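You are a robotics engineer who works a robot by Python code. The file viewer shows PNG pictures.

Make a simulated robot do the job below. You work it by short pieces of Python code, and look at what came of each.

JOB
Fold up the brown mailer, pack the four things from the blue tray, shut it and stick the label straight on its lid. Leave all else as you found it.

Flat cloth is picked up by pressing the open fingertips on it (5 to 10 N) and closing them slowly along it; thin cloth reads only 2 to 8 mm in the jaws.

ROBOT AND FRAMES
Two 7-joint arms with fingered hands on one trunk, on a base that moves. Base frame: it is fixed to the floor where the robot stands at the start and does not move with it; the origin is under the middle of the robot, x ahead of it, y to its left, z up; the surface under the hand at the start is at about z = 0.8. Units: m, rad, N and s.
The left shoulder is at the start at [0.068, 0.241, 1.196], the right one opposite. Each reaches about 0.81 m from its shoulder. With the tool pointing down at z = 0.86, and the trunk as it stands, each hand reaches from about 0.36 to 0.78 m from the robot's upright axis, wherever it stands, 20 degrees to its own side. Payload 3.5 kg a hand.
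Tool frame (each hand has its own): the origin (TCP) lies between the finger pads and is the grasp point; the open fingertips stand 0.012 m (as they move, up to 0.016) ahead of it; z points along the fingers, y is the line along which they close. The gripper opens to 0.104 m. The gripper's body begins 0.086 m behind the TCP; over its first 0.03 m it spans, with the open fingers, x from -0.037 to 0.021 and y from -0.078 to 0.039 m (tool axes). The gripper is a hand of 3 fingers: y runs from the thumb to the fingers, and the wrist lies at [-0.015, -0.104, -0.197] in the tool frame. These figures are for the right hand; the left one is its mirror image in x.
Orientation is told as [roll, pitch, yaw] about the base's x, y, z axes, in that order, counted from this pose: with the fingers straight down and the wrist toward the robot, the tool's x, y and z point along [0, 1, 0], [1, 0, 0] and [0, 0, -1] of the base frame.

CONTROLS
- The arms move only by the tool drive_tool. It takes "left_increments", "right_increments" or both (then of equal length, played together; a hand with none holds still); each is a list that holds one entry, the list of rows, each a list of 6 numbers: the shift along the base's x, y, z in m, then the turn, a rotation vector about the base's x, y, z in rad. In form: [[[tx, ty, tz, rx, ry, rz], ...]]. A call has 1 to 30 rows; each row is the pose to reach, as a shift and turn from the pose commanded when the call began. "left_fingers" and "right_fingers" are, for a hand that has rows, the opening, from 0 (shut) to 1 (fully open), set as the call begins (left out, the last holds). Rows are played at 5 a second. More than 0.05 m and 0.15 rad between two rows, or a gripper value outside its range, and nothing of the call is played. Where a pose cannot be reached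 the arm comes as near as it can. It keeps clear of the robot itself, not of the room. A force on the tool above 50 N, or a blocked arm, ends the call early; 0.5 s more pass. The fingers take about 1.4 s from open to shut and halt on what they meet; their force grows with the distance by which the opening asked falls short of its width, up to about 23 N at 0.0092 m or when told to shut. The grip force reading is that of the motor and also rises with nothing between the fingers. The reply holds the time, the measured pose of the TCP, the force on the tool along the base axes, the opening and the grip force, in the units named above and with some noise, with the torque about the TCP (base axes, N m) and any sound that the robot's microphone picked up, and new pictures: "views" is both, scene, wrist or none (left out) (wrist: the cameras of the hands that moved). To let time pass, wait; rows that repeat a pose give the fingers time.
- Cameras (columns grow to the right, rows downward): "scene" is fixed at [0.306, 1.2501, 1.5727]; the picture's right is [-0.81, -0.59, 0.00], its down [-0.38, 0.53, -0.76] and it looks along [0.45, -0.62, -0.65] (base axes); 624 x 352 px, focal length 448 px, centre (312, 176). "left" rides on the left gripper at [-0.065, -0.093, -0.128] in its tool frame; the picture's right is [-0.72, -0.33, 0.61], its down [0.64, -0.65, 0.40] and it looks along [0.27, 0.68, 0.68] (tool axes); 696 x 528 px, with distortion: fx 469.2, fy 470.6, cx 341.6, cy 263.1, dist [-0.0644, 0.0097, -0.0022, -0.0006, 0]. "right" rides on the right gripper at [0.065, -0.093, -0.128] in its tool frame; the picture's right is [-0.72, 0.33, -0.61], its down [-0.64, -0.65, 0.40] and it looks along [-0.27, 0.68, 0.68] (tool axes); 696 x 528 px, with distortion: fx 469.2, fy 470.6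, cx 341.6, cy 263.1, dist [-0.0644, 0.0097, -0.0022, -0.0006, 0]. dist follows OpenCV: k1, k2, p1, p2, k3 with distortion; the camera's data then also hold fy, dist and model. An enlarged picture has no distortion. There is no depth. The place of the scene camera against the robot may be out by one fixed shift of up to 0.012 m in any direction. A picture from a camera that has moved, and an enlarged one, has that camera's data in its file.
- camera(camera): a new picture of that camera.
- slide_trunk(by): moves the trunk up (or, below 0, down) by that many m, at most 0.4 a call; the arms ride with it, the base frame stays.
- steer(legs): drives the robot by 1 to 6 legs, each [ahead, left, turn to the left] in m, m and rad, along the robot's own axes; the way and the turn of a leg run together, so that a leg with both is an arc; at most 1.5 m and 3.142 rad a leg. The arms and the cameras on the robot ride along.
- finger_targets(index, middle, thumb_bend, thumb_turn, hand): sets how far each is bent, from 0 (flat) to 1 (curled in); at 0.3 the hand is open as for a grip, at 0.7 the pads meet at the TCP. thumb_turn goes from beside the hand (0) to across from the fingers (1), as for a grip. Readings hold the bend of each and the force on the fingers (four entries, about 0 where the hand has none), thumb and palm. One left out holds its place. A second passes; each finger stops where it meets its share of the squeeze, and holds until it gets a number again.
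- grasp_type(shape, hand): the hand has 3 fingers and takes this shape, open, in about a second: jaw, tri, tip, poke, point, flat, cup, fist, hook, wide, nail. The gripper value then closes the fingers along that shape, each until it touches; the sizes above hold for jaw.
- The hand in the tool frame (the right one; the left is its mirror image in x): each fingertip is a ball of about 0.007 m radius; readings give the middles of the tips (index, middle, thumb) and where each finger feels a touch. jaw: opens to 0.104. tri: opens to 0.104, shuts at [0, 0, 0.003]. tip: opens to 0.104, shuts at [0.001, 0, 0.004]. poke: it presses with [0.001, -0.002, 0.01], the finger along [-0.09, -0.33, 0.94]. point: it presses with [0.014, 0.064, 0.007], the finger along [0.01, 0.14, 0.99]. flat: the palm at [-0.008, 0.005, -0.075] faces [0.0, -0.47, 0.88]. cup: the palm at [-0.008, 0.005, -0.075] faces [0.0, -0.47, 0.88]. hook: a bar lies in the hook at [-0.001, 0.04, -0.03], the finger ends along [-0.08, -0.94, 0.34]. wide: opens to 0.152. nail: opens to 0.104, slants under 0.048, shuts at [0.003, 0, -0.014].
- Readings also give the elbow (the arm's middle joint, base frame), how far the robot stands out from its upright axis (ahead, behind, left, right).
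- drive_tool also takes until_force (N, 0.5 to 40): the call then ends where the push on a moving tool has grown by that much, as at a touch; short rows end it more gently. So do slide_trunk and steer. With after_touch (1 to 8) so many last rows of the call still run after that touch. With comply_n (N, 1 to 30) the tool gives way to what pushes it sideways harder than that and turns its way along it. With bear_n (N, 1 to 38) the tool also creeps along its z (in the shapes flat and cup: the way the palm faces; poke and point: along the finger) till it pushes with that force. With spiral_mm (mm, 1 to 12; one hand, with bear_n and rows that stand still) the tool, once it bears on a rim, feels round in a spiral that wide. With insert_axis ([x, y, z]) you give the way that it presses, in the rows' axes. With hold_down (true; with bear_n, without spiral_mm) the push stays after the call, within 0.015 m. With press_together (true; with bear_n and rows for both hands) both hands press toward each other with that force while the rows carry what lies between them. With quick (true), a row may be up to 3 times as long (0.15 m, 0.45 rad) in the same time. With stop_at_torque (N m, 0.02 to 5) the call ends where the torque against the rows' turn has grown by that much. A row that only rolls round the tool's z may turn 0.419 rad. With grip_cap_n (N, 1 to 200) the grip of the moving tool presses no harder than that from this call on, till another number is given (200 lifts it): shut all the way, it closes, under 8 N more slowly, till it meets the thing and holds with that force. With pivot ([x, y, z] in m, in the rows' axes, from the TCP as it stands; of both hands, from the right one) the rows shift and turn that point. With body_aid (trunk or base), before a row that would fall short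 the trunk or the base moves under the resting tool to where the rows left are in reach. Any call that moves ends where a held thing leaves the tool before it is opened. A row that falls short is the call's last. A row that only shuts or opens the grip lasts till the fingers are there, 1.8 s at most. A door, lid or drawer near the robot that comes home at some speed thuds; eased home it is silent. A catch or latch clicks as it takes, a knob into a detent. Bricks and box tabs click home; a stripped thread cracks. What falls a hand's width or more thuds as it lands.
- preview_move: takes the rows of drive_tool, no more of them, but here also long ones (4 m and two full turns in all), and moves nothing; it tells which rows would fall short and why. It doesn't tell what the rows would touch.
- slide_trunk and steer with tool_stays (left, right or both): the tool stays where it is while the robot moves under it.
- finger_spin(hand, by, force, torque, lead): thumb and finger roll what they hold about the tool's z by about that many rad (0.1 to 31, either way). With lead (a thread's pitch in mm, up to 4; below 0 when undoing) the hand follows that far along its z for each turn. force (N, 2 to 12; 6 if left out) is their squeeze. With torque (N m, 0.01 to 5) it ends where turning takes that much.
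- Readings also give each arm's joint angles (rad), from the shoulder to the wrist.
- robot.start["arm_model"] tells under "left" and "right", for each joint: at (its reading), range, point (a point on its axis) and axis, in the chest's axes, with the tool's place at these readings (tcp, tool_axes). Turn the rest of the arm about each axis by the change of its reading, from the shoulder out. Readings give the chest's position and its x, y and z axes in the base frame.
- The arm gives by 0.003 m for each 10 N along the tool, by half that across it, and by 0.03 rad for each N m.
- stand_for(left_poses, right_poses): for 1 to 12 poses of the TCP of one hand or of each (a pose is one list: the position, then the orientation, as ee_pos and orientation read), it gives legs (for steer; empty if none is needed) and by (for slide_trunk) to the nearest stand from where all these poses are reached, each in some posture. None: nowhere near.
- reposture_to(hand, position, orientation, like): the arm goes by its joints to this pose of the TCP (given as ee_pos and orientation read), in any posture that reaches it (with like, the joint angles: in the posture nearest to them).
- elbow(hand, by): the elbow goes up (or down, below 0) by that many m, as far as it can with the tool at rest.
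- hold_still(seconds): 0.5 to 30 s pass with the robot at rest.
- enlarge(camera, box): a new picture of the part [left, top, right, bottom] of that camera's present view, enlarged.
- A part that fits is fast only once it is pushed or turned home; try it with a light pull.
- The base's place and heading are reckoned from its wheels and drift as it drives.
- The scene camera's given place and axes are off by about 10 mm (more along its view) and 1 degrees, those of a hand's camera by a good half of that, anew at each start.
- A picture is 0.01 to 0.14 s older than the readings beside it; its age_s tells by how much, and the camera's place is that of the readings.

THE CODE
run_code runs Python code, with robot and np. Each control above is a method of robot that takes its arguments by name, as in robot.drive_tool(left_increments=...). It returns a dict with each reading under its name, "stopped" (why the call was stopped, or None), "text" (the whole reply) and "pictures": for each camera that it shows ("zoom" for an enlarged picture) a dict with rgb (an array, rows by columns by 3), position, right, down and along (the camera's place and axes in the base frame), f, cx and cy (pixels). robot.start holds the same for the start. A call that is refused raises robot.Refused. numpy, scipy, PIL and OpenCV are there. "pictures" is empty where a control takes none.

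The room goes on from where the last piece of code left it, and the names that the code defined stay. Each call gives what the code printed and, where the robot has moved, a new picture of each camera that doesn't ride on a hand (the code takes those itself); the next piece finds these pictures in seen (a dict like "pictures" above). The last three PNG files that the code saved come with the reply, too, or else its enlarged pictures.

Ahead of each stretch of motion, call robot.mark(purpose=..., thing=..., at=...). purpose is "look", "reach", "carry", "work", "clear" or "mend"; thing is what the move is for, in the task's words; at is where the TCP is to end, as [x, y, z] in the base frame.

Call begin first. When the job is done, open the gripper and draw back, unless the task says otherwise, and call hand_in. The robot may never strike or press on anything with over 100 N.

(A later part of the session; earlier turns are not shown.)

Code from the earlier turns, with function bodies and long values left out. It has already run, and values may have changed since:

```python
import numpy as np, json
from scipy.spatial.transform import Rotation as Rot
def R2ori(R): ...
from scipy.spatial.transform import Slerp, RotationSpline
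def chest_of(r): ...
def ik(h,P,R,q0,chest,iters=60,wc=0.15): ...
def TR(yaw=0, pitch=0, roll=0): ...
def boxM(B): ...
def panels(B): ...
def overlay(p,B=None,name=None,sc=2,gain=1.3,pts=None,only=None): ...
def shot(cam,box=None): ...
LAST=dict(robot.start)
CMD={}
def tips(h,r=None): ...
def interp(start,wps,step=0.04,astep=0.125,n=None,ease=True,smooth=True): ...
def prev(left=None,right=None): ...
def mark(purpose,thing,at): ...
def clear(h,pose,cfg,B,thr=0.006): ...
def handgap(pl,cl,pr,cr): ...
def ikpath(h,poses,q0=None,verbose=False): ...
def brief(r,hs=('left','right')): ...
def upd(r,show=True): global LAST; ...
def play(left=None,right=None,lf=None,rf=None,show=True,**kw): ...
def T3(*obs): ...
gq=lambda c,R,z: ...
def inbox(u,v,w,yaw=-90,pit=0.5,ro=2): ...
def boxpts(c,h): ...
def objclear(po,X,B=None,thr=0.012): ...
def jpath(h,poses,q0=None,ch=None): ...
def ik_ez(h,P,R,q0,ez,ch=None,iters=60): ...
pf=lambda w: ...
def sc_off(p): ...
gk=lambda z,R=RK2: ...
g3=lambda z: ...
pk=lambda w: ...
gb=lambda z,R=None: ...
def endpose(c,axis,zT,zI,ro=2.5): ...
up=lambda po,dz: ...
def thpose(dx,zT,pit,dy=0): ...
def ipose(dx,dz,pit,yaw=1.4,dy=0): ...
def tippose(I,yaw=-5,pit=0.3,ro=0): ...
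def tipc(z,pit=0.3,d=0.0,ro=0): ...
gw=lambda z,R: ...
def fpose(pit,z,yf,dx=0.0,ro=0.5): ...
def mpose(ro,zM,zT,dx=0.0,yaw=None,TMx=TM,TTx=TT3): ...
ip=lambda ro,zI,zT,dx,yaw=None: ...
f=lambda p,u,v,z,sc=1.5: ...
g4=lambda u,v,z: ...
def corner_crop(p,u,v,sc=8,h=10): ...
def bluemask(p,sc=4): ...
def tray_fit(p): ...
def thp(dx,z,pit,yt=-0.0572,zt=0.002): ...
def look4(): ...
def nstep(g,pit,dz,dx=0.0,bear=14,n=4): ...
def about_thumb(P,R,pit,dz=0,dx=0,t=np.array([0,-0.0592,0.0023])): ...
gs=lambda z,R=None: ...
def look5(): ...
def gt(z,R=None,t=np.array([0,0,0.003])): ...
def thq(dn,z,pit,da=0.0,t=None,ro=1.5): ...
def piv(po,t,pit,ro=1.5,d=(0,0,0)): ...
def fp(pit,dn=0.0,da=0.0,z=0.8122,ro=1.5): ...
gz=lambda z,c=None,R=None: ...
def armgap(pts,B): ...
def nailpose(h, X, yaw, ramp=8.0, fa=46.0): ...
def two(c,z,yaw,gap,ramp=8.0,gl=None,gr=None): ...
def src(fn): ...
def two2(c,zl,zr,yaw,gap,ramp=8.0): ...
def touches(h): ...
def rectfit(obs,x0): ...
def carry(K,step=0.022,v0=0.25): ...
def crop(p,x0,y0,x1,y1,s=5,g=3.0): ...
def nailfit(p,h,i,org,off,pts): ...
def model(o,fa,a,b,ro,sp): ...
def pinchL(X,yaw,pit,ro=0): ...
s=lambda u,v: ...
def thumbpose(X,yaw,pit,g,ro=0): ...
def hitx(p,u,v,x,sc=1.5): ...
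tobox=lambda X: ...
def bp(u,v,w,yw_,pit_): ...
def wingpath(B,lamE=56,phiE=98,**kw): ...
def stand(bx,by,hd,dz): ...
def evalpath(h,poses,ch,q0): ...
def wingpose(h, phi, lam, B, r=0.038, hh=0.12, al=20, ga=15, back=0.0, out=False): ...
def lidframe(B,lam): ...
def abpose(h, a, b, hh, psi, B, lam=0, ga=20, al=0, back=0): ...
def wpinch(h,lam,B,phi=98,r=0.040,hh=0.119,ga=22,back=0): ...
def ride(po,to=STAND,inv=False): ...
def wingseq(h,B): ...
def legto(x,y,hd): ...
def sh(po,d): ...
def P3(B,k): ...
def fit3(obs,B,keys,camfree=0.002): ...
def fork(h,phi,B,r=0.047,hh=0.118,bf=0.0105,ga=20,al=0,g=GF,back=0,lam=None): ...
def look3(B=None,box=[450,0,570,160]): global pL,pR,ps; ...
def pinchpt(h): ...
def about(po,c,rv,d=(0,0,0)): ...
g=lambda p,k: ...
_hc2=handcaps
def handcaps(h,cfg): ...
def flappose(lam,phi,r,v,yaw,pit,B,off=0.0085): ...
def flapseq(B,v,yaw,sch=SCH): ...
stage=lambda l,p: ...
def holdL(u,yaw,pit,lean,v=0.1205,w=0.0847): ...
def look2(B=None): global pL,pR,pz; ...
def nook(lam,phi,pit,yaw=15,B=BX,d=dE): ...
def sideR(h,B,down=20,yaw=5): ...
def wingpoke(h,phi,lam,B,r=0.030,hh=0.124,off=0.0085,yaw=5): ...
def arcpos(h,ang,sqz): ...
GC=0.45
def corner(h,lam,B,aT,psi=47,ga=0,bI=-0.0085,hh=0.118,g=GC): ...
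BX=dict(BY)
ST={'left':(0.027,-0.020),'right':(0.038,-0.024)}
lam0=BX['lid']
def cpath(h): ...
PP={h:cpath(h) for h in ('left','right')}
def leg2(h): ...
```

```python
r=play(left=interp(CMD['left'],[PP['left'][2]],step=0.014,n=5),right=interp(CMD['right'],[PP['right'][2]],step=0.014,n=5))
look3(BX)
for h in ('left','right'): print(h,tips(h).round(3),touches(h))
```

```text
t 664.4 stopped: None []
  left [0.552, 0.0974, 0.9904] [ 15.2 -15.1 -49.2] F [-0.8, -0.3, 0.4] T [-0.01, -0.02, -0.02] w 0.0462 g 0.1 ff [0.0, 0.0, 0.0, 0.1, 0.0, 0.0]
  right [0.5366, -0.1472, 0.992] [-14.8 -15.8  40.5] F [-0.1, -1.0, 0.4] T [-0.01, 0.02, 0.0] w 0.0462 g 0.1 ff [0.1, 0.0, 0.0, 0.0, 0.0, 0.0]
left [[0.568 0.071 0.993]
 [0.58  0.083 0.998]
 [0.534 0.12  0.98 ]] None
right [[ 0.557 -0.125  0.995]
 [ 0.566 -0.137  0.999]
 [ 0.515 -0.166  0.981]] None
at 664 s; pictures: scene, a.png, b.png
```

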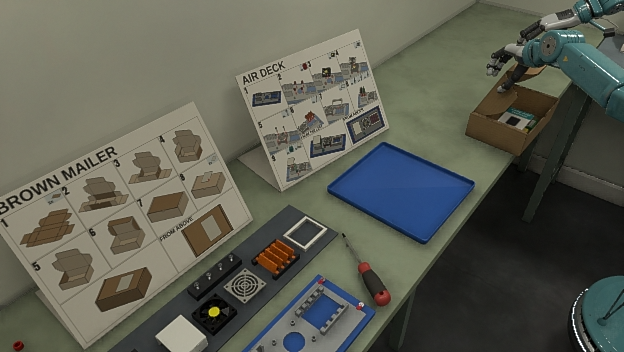

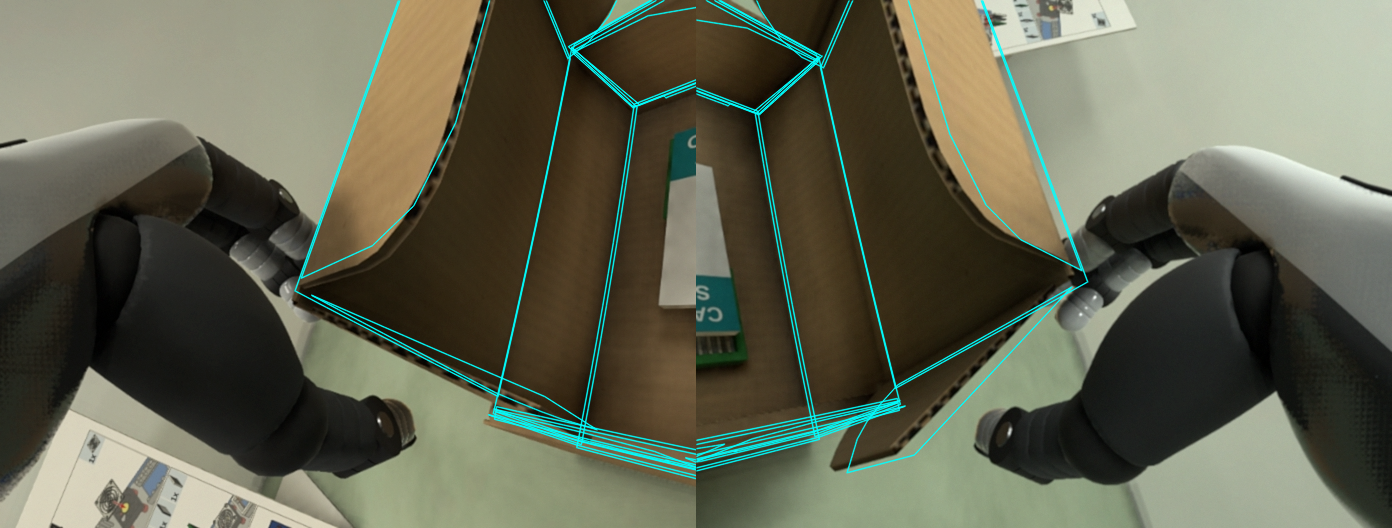

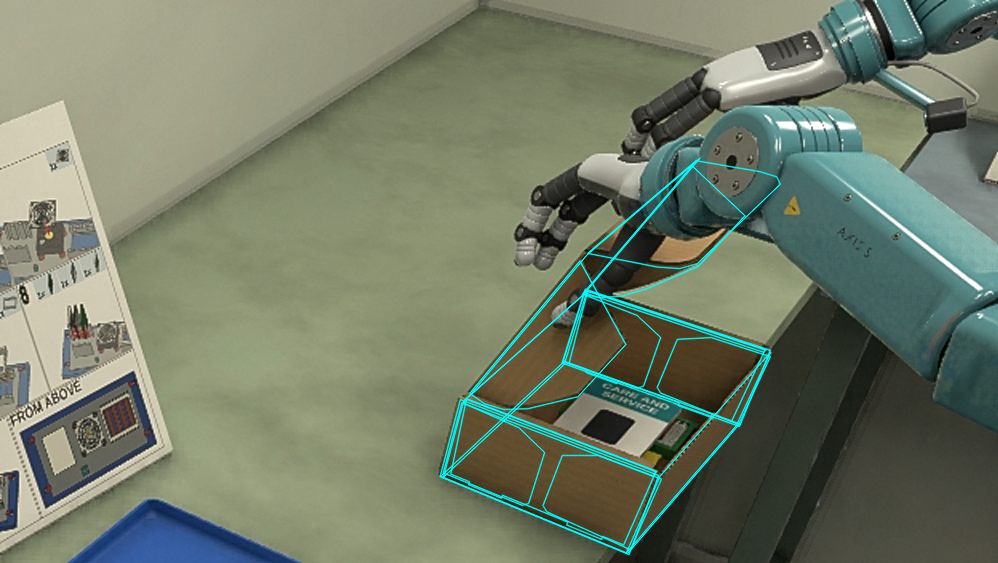

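```python
def cst(lam,aL,aR,B,ga=0,bI=-0.0095,hh=0.118,psi=47): return corner('left',lam,B,aL,psi=psi,ga=ga,bI=bI,hh=hh),corner('right',lam,B,aR,psi=psi,ga=ga,bI=bI,hh=hh)
def cplay(states,**kw):
    return play(left=[s[0] for s in states],right=[s[1] for s in states],**kw)
S=[cst(lam0,aL,aR,BX,bI=b) for aL,aR,b in ((0.020,0.034,-0.016),(0.014,0.029,-0.012),(0.011,0.024,-0.0105),(0.009,0.018,-0.010),(0.007,0.012,-0.010),(0.005,0.007,-0.010),(0.004,0.004,-0.010))]
mark('work','wings of the brown mailer',S[-1][1][0])
r=cplay(S+S[-1:])
look3(dict(BX,wL=90,wR=90))
for h in ('left','right'): print(h,tips(h).round(3),touches(h))
```

```text
t 666.5 stopped: None []
  extra: ['left_touch: [-, -, [-0.0042, -0.0271, 0.0036]]', 'right_touch: [-, -, [0.0035, -0.0279, 0.003]]']
  left [0.5428, 0.0773, 0.9862] [ 15.3 -15.  -49.4] F [1.0, 2.4, 0.8] T [0.07, -0.01, -0.05] w 0.0468 g 0.0 ff [0.1, 0.0, 0.0, 0.0, 2.5, 0.0]
  right [0.526, -0.1142, 0.9861] [-15.  -15.6  40.3] F [-0.6, -2.0, -0.9] T [0.0, -0.05, 0.06] w 0.0461 g 0.1 ff [0.0, 0.0, 0.0, 0.0, 2.2, 0.0]
left [[0.559 0.051 0.989]
 [0.57  0.062 0.993]
 [0.524 0.102 0.976]] [None, None, array([0.5242, 0.0943, 0.9748])]
right [[ 0.546 -0.092  0.989]
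 [ 0.556 -0.104  0.994]
 [ 0.504 -0.134  0.975]] [None, None, array([ 0.5046, -0.1289,  0.9749])]
at 667 s; pictures: scene, a.png, b.png
```

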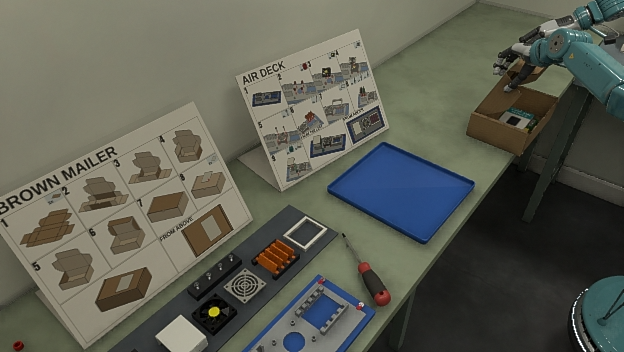

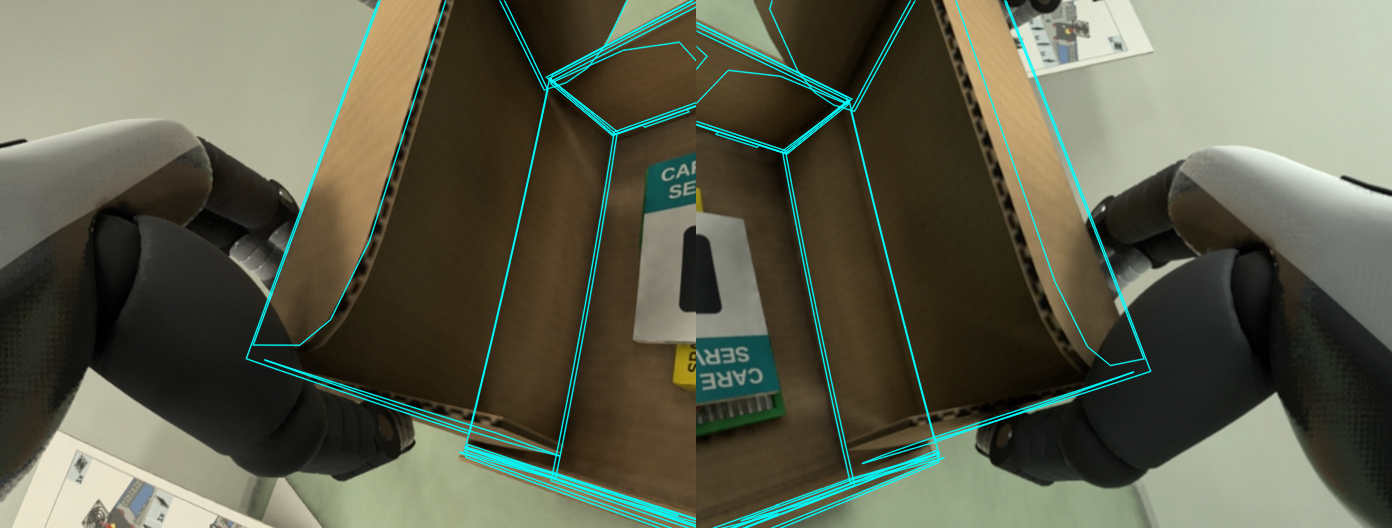

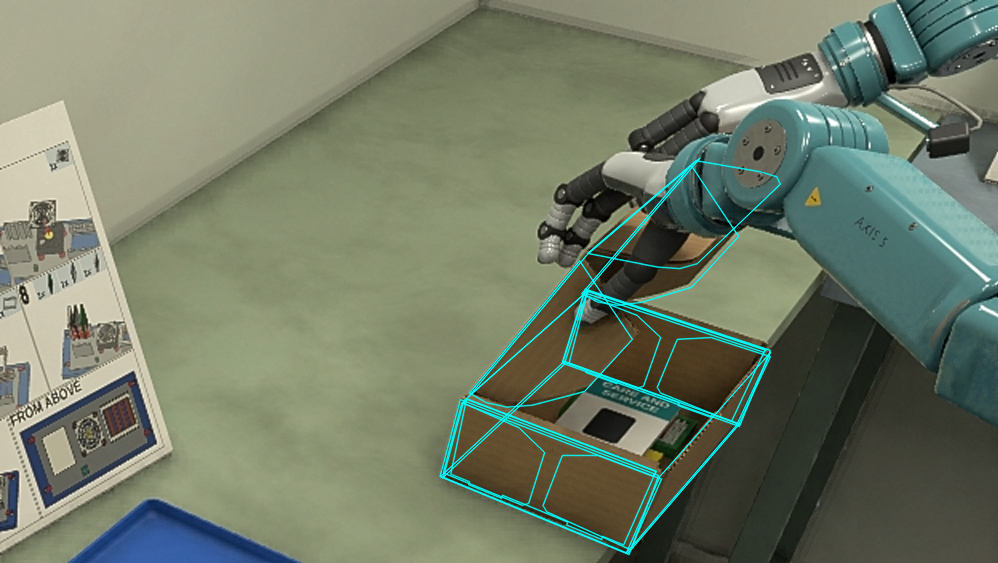

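```python
gaf=lambda l: float(np.interp(l,[21,35,50,65,80],[0,-6,-12,-17,-22]))
hhf=lambda l: float(np.interp(l,[21,50,80],[0.118,0.114,0.113]))
S=[cst(l,0.004,0.004,BX,ga=gaf(l),bI=-0.009,hh=hhf(l)) for l in (23.5,27,31,35,38,40)]
mark('work','lid of the brown mailer',S[-1][1][0])
r=cplay(S)
look3(dict(BX,wL=92,wR=92,lid=40))
for h in ('left','right'): print(h,tips(h).round(3),touches(h))
```

```text
t 668.5 stopped: None []
  extra: ['left_touch: [-, -, [-0.005, -0.026, 0.0026]]', 'right_touch: [[0.0102, 0.0262, 0.0052], -, [0.0046, -0.0268, 0.0034]]']
  left [0.5132, 0.0774, 0.9601] [ 23.5 -22.5 -52.1] F [-0.3, 1.1, 0.1] T [0.02, 0.01, -0.02] w 0.046 g 0.1 ff [0.0, 0.0, 0.0, 0.0, 1.7, 0.1]
  right [0.4973, -0.111, 0.9607] [-23.1 -22.7  43.1] F [0.5, -2.8, 0.8] T [0.01, 0.0, 0.02] w 0.0459 g 0.1 ff [1.3, 0.0, 0.0, 0.1, 2.0, 0.0]
left [[0.529 0.051 0.966]
 [0.539 0.063 0.973]
 [0.497 0.101 0.945]] [None, None, array([0.4967, 0.0929, 0.9461])]
right [[ 0.517 -0.087  0.967]
 [ 0.525 -0.101  0.973]
 [ 0.477 -0.13   0.946]] [array([ 0.5124, -0.0868,  0.9627]), None, array([ 0.4787, -0.1245,  0.9458])]
at 669 s; pictures: scene, a.png, b.png
```

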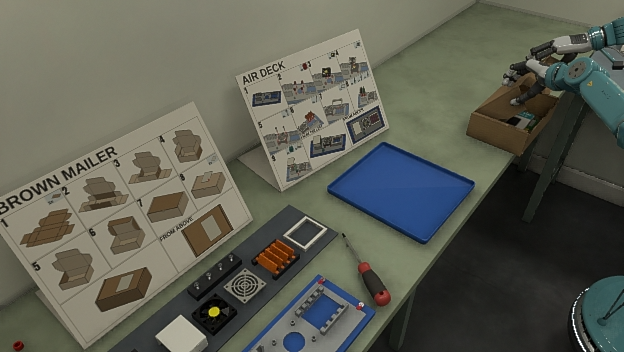

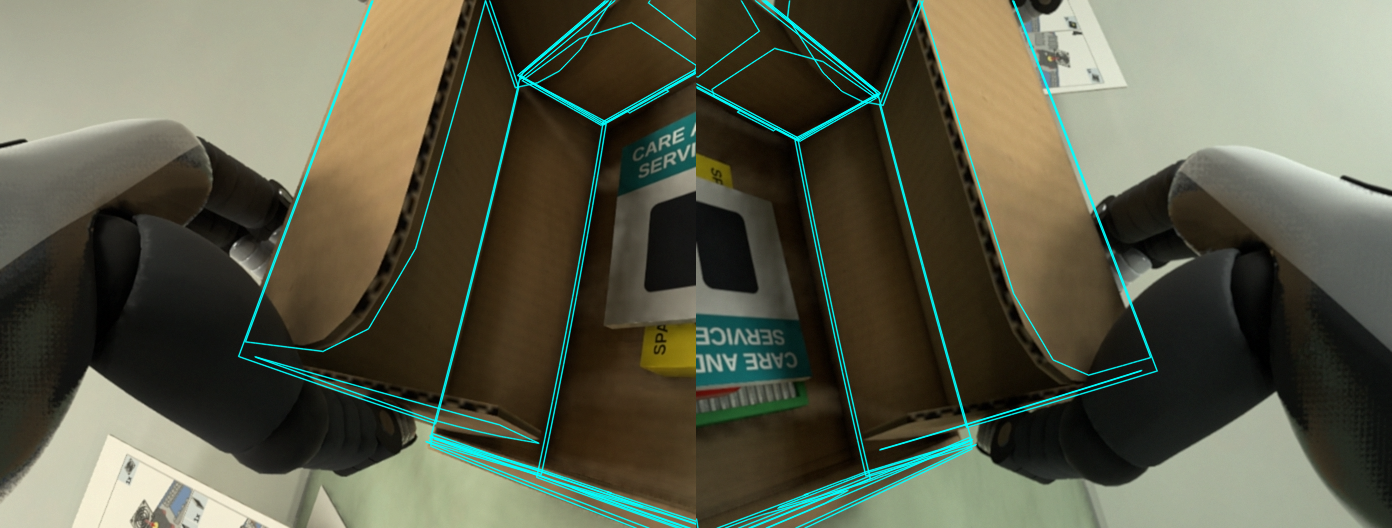

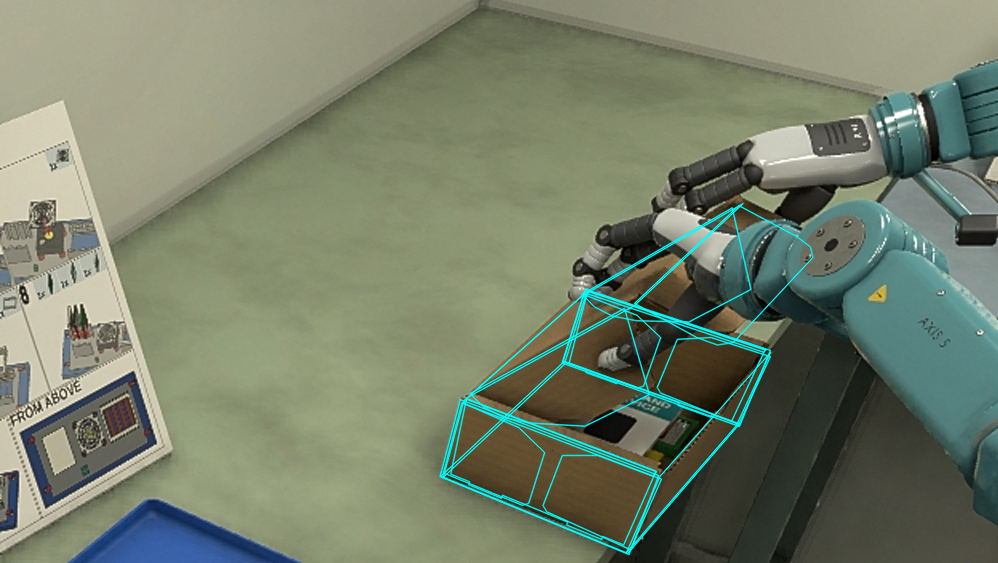

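```python
seq=[(44,.004),(49,.004),(54,.004),(58,.007),(61,.015),(64,.023),(68,.027),(72,.028),(75,.028),(78,.028)]
for l,a in seq:
    s=cst(l,a,a,BX,ga=gaf(l),bI=-0.009,hh=hhf(l)); B=dict(BX,lid=l,wL=90,wR=90)
    print(l,a,clear('left',s[0],GC,B,0.005),clear('right',s[1],GC,B,0.005),handgap(s[0],GC,s[1],GC))
S=[cst(l,a,a,BX,ga=gaf(l),bI=-0.009,hh=hhf(l)) for l,a in seq]
prev(left=[s[0] for s in S],right=[s[1] for s in S])
```

```text
44 0.004 ['lid/index2- 1', 'wL/thumb1- -5', 'flap/thumb0- -3'] ['lid/index2- 1', 'wR/thumb1- -5', 'flap/thumb0- -3'] (np.float64(0.11), 'index0', 'index0')
49 0.004 ['lid/index2- 1', 'wL/thumb1- -6', 'flap/thumb0- -3'] ['lid/index2- 1', 'wR/thumb1- -6', 'flap/thumb0- -3'] (np.float64(0.11), 'index0', 'index0')
54 0.004 ['lid/index2- 1', 'wL/thumb1- -6', 'flap/thumb0- -2'] ['lid/index2- 1', 'wR/thumb1- -6', 'flap/thumb0- -2'] (np.float64(0.11), 'index0', 'index0')
58 0.007 ['lid/index2- 1', 'wL/thumb1- -3', 'flap/thumb0- 1'] ['lid/index2- 1', 'wR/thumb1- -3', 'flap/thumb0- 1'] (np.float64(0.116), 'index0', 'index0')
61 0.015 ['lid/index2- 1'] ['lid/index2- 1'] (np.float64(0.132), 'index0', 'index0')
64 0.023 ['lid/index2- 1'] ['lid/index2- 1'] (np.float64(0.148), 'index0', 'index0')
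68 0.027 ['lid/index2- 1'] ['lid/index2- 1'] (np.float64(0.156), 'index0', 'index0')
72 0.028 ['lid/index2- 1'] ['lid/index2- 1'] (np.float64(0.158), 'index0', 'index0')
75 0.028 ['lid/index2- 1'] ['lid/index2- 1'] (np.float64(0.158), 'index0', 'index0')
78 0.028 ['lid/index2- 1'] ['lid/index2- 1'] (np.float64(0.158), 'index0', 'index0')
every row is in reach
left fingertips at the last pose, as now bent (base frame): [[0.501, 0.078, 0.905], [0.508, 0.09, 0.915], [0.481, 0.126, 0.872]]
right fingertips at the last pose, as now bent (base frame): [[0.485, -0.108, 0.906], [0.49, -0.122, 0.915], [0.458, -0.154, 0.873]]
at 669 s; pictures: scene
```

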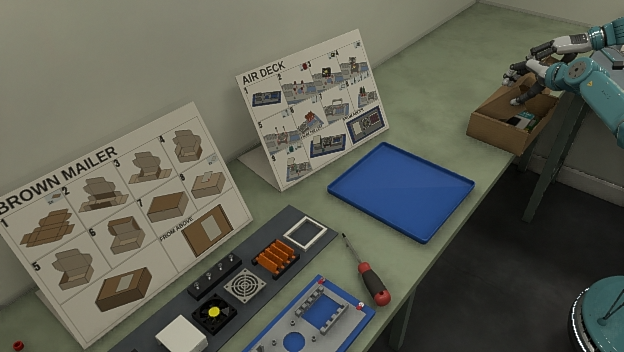

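```python
r=cplay([cst(l,a,a,BX,ga=gaf(l),bI=-0.009,hh=hhf(l)) for l,a in [(43,.004),(47,.004),(51,.004),(55,.004),(58,.005),(60,.006)]])
look3(dict(BX,wL=90,wR=90,lid=60))
for h in ('left','right'): print(h,tips(h).round(3),touches(h))
```

```text
t 670.6 stopped: None []
  extra: ['left_touch: [[-0.0108, 0.0263, 0.0045], -, [-0.0048, -0.0267, 0.0027]]', 'right_touch: [[0.0098, 0.0269, 0.0051], -, [0.0053, -0.0274, 0.0027]]']
  left [0.4943, 0.0823, 0.9256] [ 34.4 -30.5 -57. ] F [0.6, 1.5, -0.1] T [0.01, -0.03, -0.02] w 0.0472 g 0.1 ff [0.4, 0.0, 0.0, 0.0, 1.5, 0.1]
  right [0.477, -0.1113, 0.9259] [-33.8 -31.   47.7] F [0.9, -1.2, 2.0] T [0.01, 0.01, -0.04] w 0.0474 g 0.0 ff [2.2, 0.0, 0.1, 0.0, 1.5, 0.0]
left [[0.508 0.056 0.936]
 [0.517 0.068 0.944]
 [0.481 0.105 0.907]] [array([0.504 , 0.0556, 0.9305]), None, array([0.4811, 0.0982, 0.9078])]
right [[ 0.495 -0.086  0.936]
 [ 0.502 -0.101  0.944]
 [ 0.46  -0.131  0.907]] [array([ 0.492 , -0.087 ,  0.9314]), None, array([ 0.4608, -0.1247,  0.9073])]
at 671 s; pictures: scene, a.png, b.png
```

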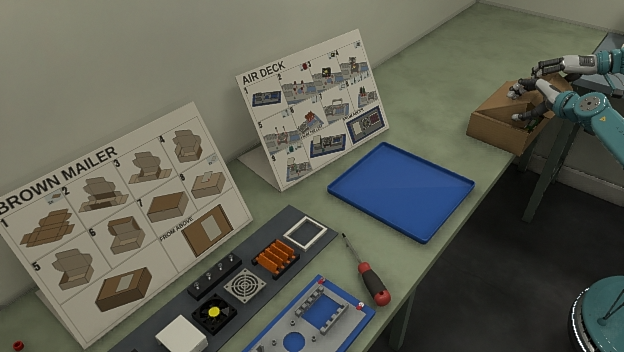

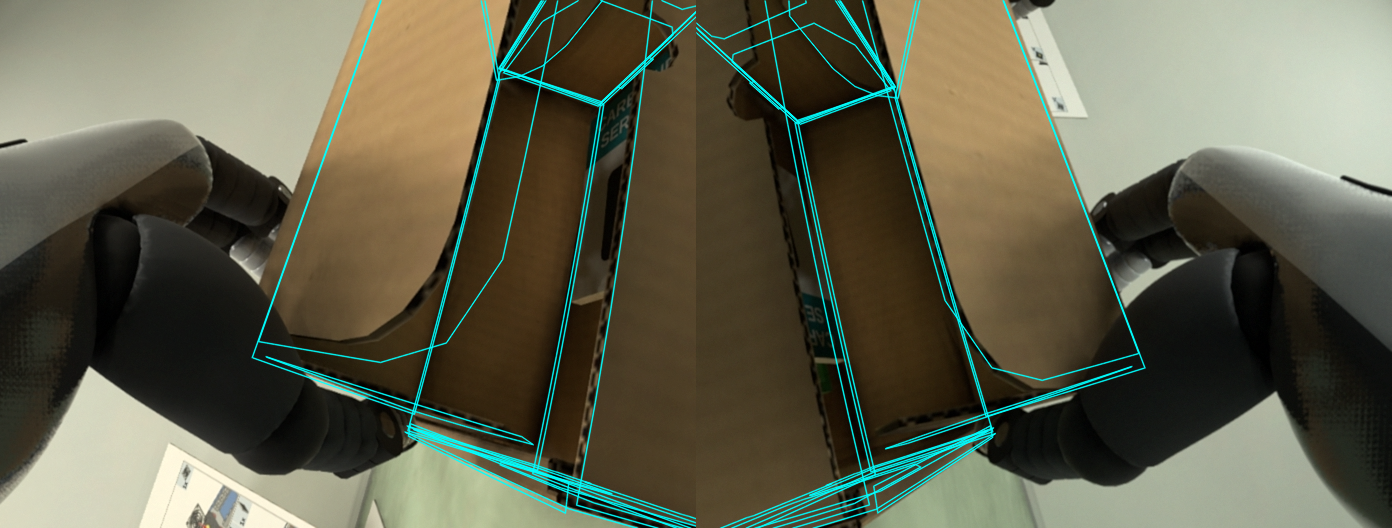

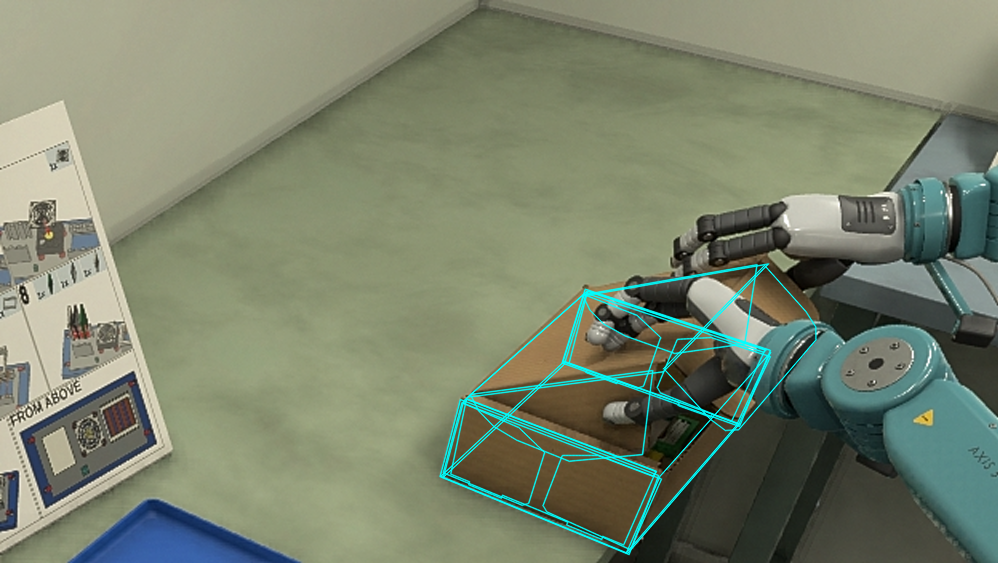

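```python
pL=shot('left'); pR=shot('right')
# lid angle from the two forefinger touch points
M=boxM(BX); Mi=np.linalg.inv(M)
for h in ('left','right'):
    t=touches(h)[0]; q=(Mi@np.r_[t,1])[:3]; du,dw=0.08-q[0],q[2]-0.0755; print(h,q.round(4),'lam',np.degrees(np.arctan2(du,dw))+np.degrees(0.0015/np.hypot(du,dw)),'h',np.hypot(du,dw))
def cgrip(lam,phi,r,v,yaw,pit,g,B,off=0.009,roll=0):
    Mf=panels(dict(B,lid=lam,flap=phi))['flap'][0]; X=(Mf@[r,v,-off,1])[:3]; R=TR(yaw+B['yaw'],pit,roll)
    return (X-R@np.array([0,-(0.008+0.052*g),0.003]),R)
def armpts(h,po,q0):
    q,e,m,pts=ik(h,po[0],po[1],q0,chest_of(LAST),iters=60); return q,e,m,pts
Lh=corner('left',58,BX,0.018,ga=gaf(58),bI=-0.009,hh=0.114)
ql,e,m,ptl=armpts('left',Lh,LAST['left_joint angles']); print(ql.round(2),e,ptl[5].round(3),ptl[3].round(3))
for v in (0,-0.02):
  for yaw in (10,25,35):
    for pit in (35,50):
        out=[]
        for lam,phi in ((58,55),(58,105),(68,103)):
            po=cgrip(lam,phi,0.047,v,yaw,pit,0.65,BX); Lq=corner('left',lam,BX,0.02,ga=gaf(lam),bI=-0.009,hh=0.114)
            q,e,m,pts=armpts('right',po,LAST['right_joint angles'])
            out.append((handgap(Lq,GC,po,0.65),clear('right',po,0.65,dict(BX,lid=lam,flap=phi,wL=90,wR=90),0.008),round(e,3),round(m,2)))
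        print(v,yaw,pit,[(float(o[0][0]),)+o[0][1:]+(o[1],float(o[3])) for o in out])
```

```text
left [-0.0082  0.0715  0.1295] lam 59.359508748128334 h 0.10343384421602582
right [-0.0085 -0.0716  0.1304] lam 59.00772012580087 h 0.1041316793312651
[ 0.94  0.66 -1.1   1.71  0.22 -0.44  0.31] 7.481834606498638e-08 [0.321 0.19  1.027] [0.116 0.381 1.036]
0 10 35 [(0.05, 'index0', 'index2', ['flap/thumb2- 1'], 0.54), (0.048, 'index0', 'index2', ['flap/thumb2- 1'], 0.61), (0.047, 'index0', 'index1', ['F/thumb2+ 7', 'flap/thumb2- 1'], 0.61)]
0 10 50 [(0.055, 'palm', 'index2', ['flap/thumb2- 1'], 0.62), (0.049, 'cam', 'cam', ['flap/thumb2- 1'], 0.62), (0.049, 'index0', 'index2', ['F/thumb2+ 7', 'flap/thumb2- 1'], 0.61)]
0 25 35 [(0.034, 'index0', 'index2', ['flap/thumb2- 1'], 0.57), (0.031, 'index0', 'index2', ['flap/thumb2- 1'], 0.71), (0.032, 'index1', 'index2', ['F/thumb2+ 7', 'flap/thumb2- 1'], 0.74)]
0 25 50 [(0.042, 'palm', 'index2', ['flap/thumb2- 1'], 0.54), (0.037, 'index0', 'index2', ['flap/thumb2- 1'], 0.69), (0.036, 'index0', 'index2', ['F/thumb2+ 7', 'flap/thumb2- 1'], 0.74)]
0 35 35 [(0.024, 'index0', 'index2', ['flap/thumb2- 1'], 0.57), (0.02, 'index0', 'index2', ['flap/thumb2- 1'], 0.71), (0.022, 'index1', 'index2', ['F/thumb2+ 7', 'lid/index2- 7', 'flap/thumb2- 1'], 0.74)]
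0 35 50 [(0.033, 'palm', 'index2', ['flap/thumb2- 1'], 0.54), (0.03, 'index0', 'index2', ['flap/thumb2- 1'], 0.69), (0.029, 'index0', 'index2', ['F/thumb2+ 7', 'flap/thumb2- 1'], 0.74)]
-0.02 10 35 [(0.07, 'index0', 'index2', ['flap/thumb2- 1'], 0.54), (0.067, 'index0', 'index2', ['flap/thumb2- 1'], 0.67), (0.067, 'index0', 'index1', ['F/thumb2+ 7', 'flap/thumb2- 1'], 0.67)]
-0.02 10 50 [(0.074, 'palm', 'index2', ['flap/thumb2- 1'], 0.56), (0.068, 'cam', 'cam', ['flap/thumb2- 1'], 0.68), (0.069, 'index0', 'index2', ['F/thumb2+ 7', 'flap/thumb2- 1'], 0.67)]
-0.02 25 35 [(0.053, 'index0', 'index2', ['flap/thumb2- 1'], 0.52), (0.051, 'index0', 'index2', ['flap/thumb2- 1'], 0.66), (0.052, 'index0', 'index2', ['F/thumb2+ 7', 'flap/thumb2- 1'], 0.69)]
-0.02 25 50 [(0.061, 'palm', 'index2', ['flap/thumb2- 1'], 0.5), (0.057, 'index0', 'index2', ['flap/thumb2- 1'], 0.65), (0.056, 'index0', 'index2', ['F/thumb2+ 7', 'flap/thumb2- 1'], 0.69)]
-0.02 35 35 [(0.043, 'index0', 'index2', ['flap/thumb2- 1'], 0.52), (0.04, 'index0', 'index2', ['flap/thumb2- 1'], 0.67), (0.042, 'index0', 'index2', ['F/thumb2+ 7', 'lid/index2- 7', 'flap/thumb2- 1'], 0.7)]
-0.02 35 50 [(0.052, 'palm', 'index2', ['flap/thumb2- 1'], 0.5), (0.05, 'index0', 'index2', ['flap/thumb2- 1'], 0.65), (0.049, 'index0', 'index2', ['F/thumb2+ 7', 'flap/thumb2- 1'], 0.7)]
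at 671 s; pictures: none, as the robot has not moved
```

```python
GF=0.65; YW,PIT=10,45
Bn=dict(BX,lid=58.5,flap=58,wL=90,wR=90)
o_,up_,lf_,fw_=lidframe(BX,58.5)
pre=cgrip(58.5,44,0.050,0.0,YW,PIT,GF,BX)
R0=CMD['right'][1]; sl=Slerp([0,1],Rot.from_matrix([R0,pre[1]]))
w1=(CMD['right'][0]+up_*0.012-lf_*0.010-fw_*0.004,sl(0.03).as_matrix())
w2=(CMD['right'][0]+up_*0.062-lf_*0.012-fw_*0.022,sl(0.3).as_matrix())
w3=(pre[0]+up_*0.022-lf_*0.07-fw_*0.010,sl(0.75).as_matrix())
RP=interp(CMD['right'],[w1,w2,w3,pre],step=0.022,astep=0.12)
Lh=corner('left',60,BX,0.020,ga=gaf(60),bI=-0.009,hh=hhf(60))
print(len(RP))
for p in RP: print(p[0].round(3),clear('right',p,GF,Bn,0.008),handgap(Lh,GC,p,GF))
jpath('right',RP[::3]+[pre]+[cgrip(l,f_,0.047,0,YW,PIT,GF,BX) for l,f_ in ((59,80),(60,105),(68,103))])
```

```text
11
[ 0.473 -0.118  0.932] [] (np.float64(0.135), 'index0', 'index0')
[ 0.461 -0.12   0.946] [] (np.float64(0.14), 'index0', 'index1')
[ 0.447 -0.119  0.963] [] (np.float64(0.144), 'index0', 'index2')
[ 0.435 -0.119  0.978] [] (np.float64(0.148), 'palm', 'index1')
[ 0.424 -0.109  0.992] [] (np.float64(0.144), 'palm', 'index2')
[ 0.414 -0.091  1.004] [] (np.float64(0.131), 'palm', 'index2')
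[ 0.41  -0.072  1.008] [] (np.float64(0.118), 'palm', 'index2')
[ 0.411 -0.055  1.007] [] (np.float64(0.103), 'palm', 'index2')
[ 0.415 -0.036  1.003] [] (np.float64(0.086), 'palm', 'index2')
[ 0.423 -0.017  0.995] [] (np.float64(0.067), 'palm', 'index2')
[ 0.429 -0.005  0.988] [] (np.float64(0.057), 'palm', 'index2')
[ 0.473 -0.118  0.932] [ 1.01  0.71 -1.33  1.94 -0.25 -0.9   0.89] 0.0 0.57 elbow [ 0.17 -0.44  1.05] d 0.376
[ 0.435 -0.119  0.978] [ 0.96  0.73 -1.25  2.16 -0.27 -1.13  0.98] 0.0 0.35 elbow [ 0.16 -0.45  1.04] d 0.324
[ 0.41  -0.072  1.008] [ 0.89  0.5  -1.2   2.2  -0.41 -1.42  1.08] 0.0 0.31 elbow [ 0.17 -0.38  1.01] d 0.314
[ 0.423 -0.017  0.995] [ 0.85  0.27 -1.2   1.99 -0.55 -1.44  1.17] 0.0 0.52 elbow [ 0.17 -0.32  0.98] d 0.364
[ 0.429 -0.005  0.988] [ 0.84  0.22 -1.19  1.93 -0.58 -1.42  1.2 ] 0.0 0.59 elbow [ 0.17 -0.3   0.98] d 0.379
[ 0.442 -0.006  0.959] [ 0.81  0.23 -1.2   1.84 -0.62 -1.33  1.26] 0.0 0.63 elbow [ 0.16 -0.31  0.97] d 0.399
[ 0.457 -0.007  0.944] [ 0.8   0.22 -1.19  1.75 -0.64 -1.27  1.3 ] 0.0 0.62 elbow [ 0.16 -0.31  0.97] d 0.415
[ 0.452 -0.007  0.922] [ 0.77  0.22 -1.21  1.72 -0.69 -1.24  1.35] 0.0 0.62 elbow [ 0.15 -0.31  0.96] d 0.423
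at 671 s; pictures: none, as the robot has not moved
```

```python
mark('reach','front flap of the brown mailer',pre[0])
LP=interp(CMD['left'],[Lh],n=2,ease=False)
r=play(left=LP,right=RP,rf=GF)
look3(Bn)
for h in ('left','right'): print(h,tips(h).round(3),touches(h))
```

```text
t 673.3 stopped: None []
  extra: ['left_touch: [[-0.0089, 0.0276, 0.0049], -, -]']
  left [0.4958, 0.0948, 0.9265] [ 34.5 -30.6 -56.8] F [0.6, -0.6, 1.9] T [-0.07, 0.0, 0.01] w 0.0464 g 0.1 ff [2.7, 0.0, 0.0, 0.0, 0.0, 0.0]
  right [0.427, -0.0046, 0.9886] [  0.3 -45.1   5.4] F [0.0, 0.5, 0.4] T [-0.03, 0.0, 0.02] w 0.0679 g 0.1 ff [0.0, 0.0, 0.0, 0.0, 0.0, 0.0]
left [[0.51  0.068 0.937]
 [0.518 0.08  0.945]
 [0.483 0.117 0.908]] [array([0.5075, 0.0686, 0.9327]), None, None]
right [[ 0.458  0.004  1.015]
 [ 0.46  -0.013  1.015]
 [ 0.399 -0.007  0.957]] None
at 673 s; pictures: scene, a.png, b.png
```

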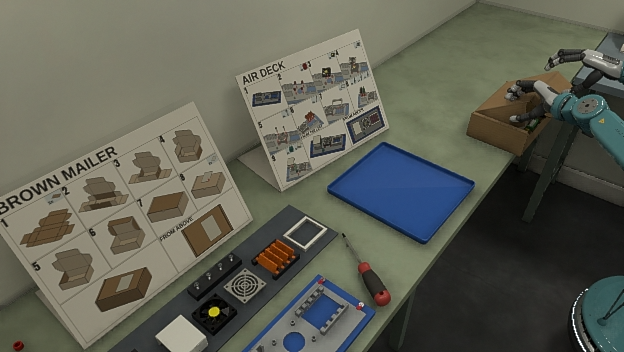

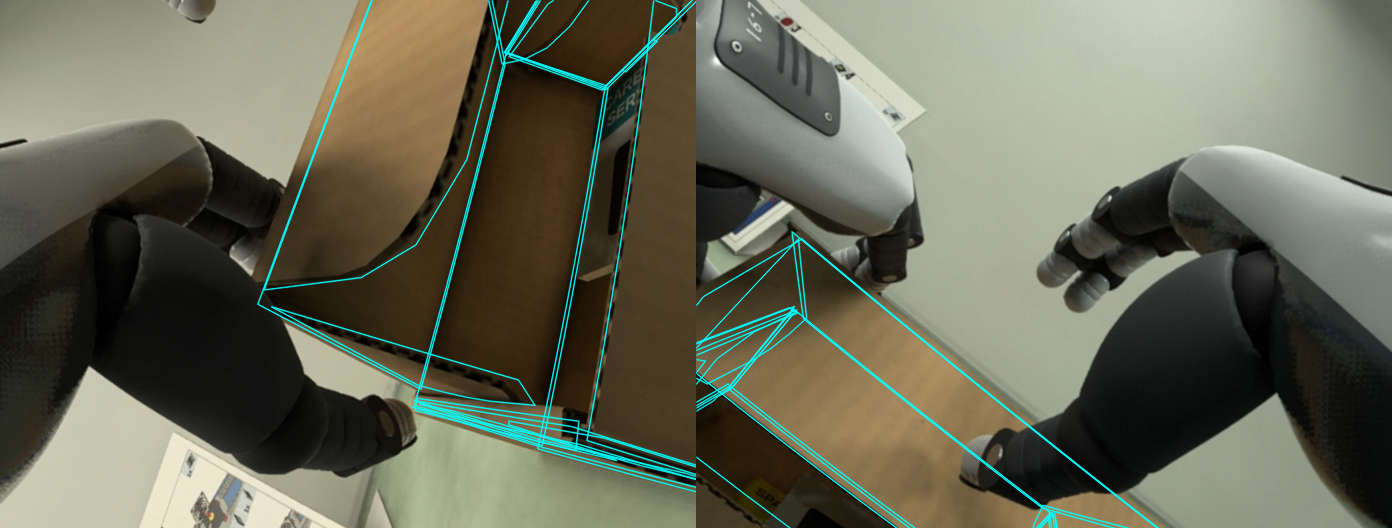

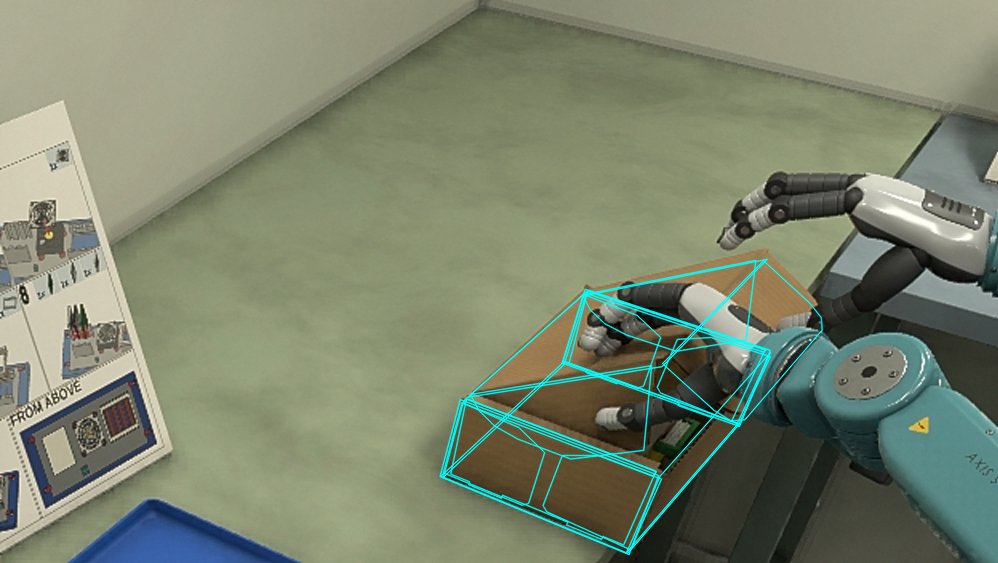

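```python
FP=[cgrip(57.5,f_,r_,0,YW,PIT,GF,BX) for f_,r_ in ((50,.050),(58,.050),(67,.0495),(76,.049),(85,.0485),(93,.048),(100,.0475),(105,.047),(107,.047))]
mark('work','front flap of the brown mailer',FP[-1][0])
r=play(right=FP)
look3(dict(Bn,lid=57.5,flap=105))
for h in ('left','right'): print(h,tips(h).round(3),touches(h))
```

```text
t 675.6 stopped: None []
  extra: ['left_touch: [[-0.0101, 0.0256, 0.0059], -, -]', 'right_touch: [-, -, [-0.0041, -0.0427, 0.0104]]']
  left [0.4951, 0.0961, 0.9255] [ 34.4 -30.5 -56.9] F [0.1, 0.0, 1.0] T [-0.02, -0.02, 0.0] w 0.047 g 0.0 ff [0.5, 0.1, 0.0, 0.1, 0.0, 0.1]
  right [0.4577, -0.0088, 0.9504] [ -0.1 -44.9   5.4] F [-1.5, 0.2, 0.9] T [0.01, 0.13, 0.01] w 0.0679 g 0.1 ff [0.0, 0.1, 0.0, 0.0, 2.1, 0.0]
left [[0.509 0.071 0.935]
 [0.517 0.082 0.943]
 [0.483 0.119 0.908]] [array([0.5059, 0.0704, 0.9294]), None, None]
right [[ 0.489 -0.     0.976]
 [ 0.491 -0.017  0.977]
 [ 0.43  -0.012  0.919]] [None, None, array([ 0.4353, -0.0151,  0.9129])]
at 676 s; pictures: scene, a.png, b.png
```

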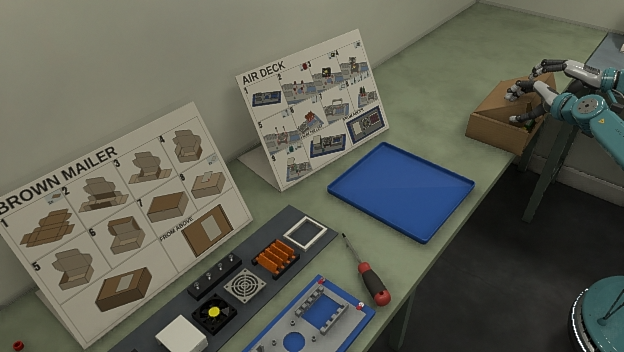

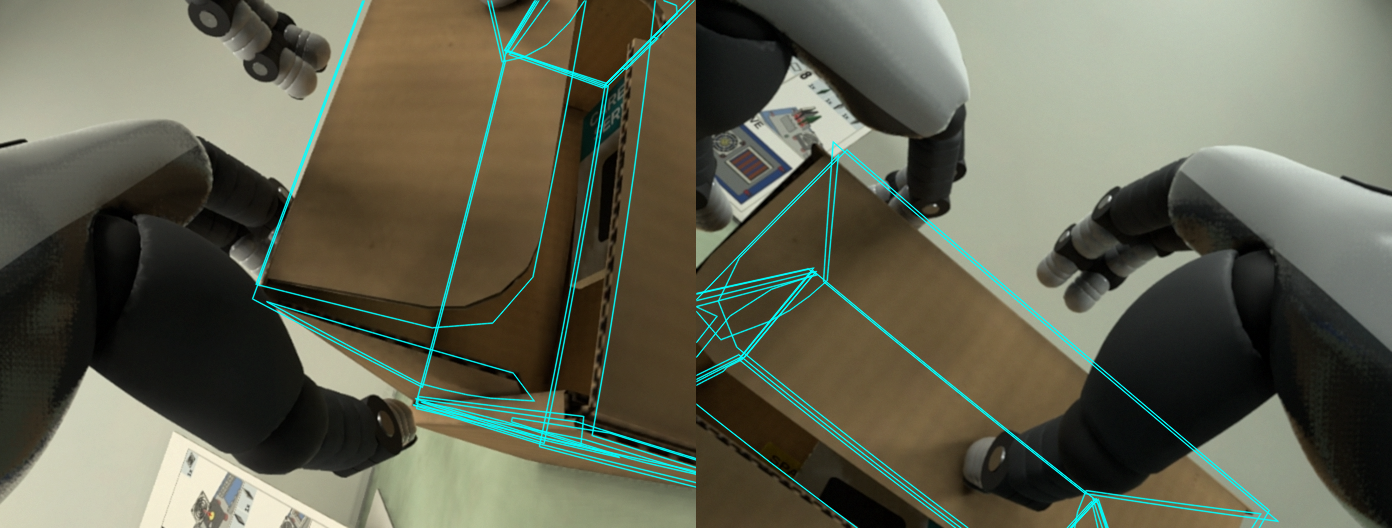

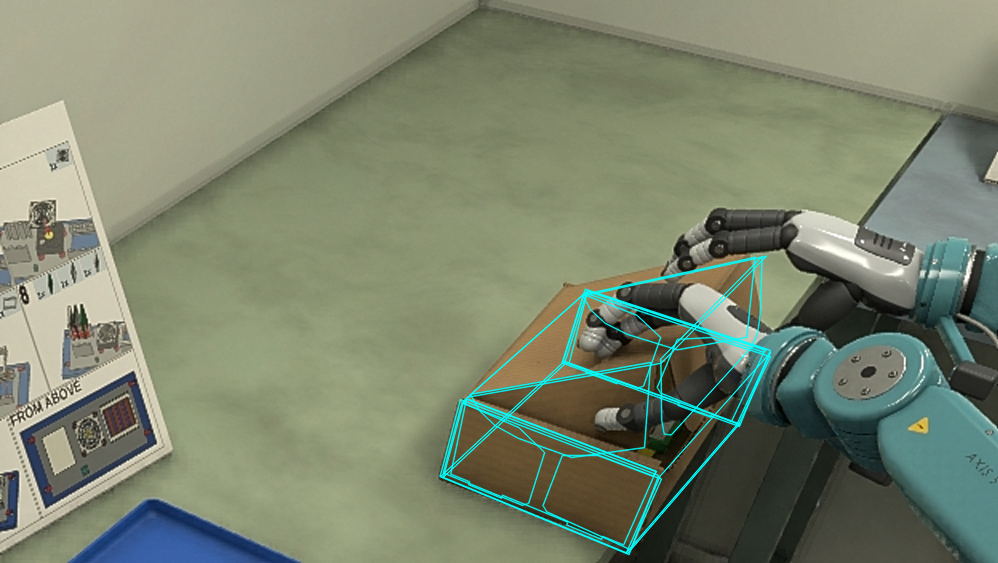

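```python
pL=shot('left'); pR=shot('right'); ps=shot('scene',[450,50,570,170])
overlay(pL,BX,'/tmp/a.png',1.5,1.7,None,['zz']); overlay(pR,BX,'/tmp/b.png',1.5,1.9,None,['zz']); overlay(sc_off(ps),BX,'/tmp/c.png',1.5,1.4,None,['zz'])
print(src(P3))
```

```text
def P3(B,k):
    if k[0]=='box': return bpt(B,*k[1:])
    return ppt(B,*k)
at 676 s; pictures: a.png, b.png, c.png
```

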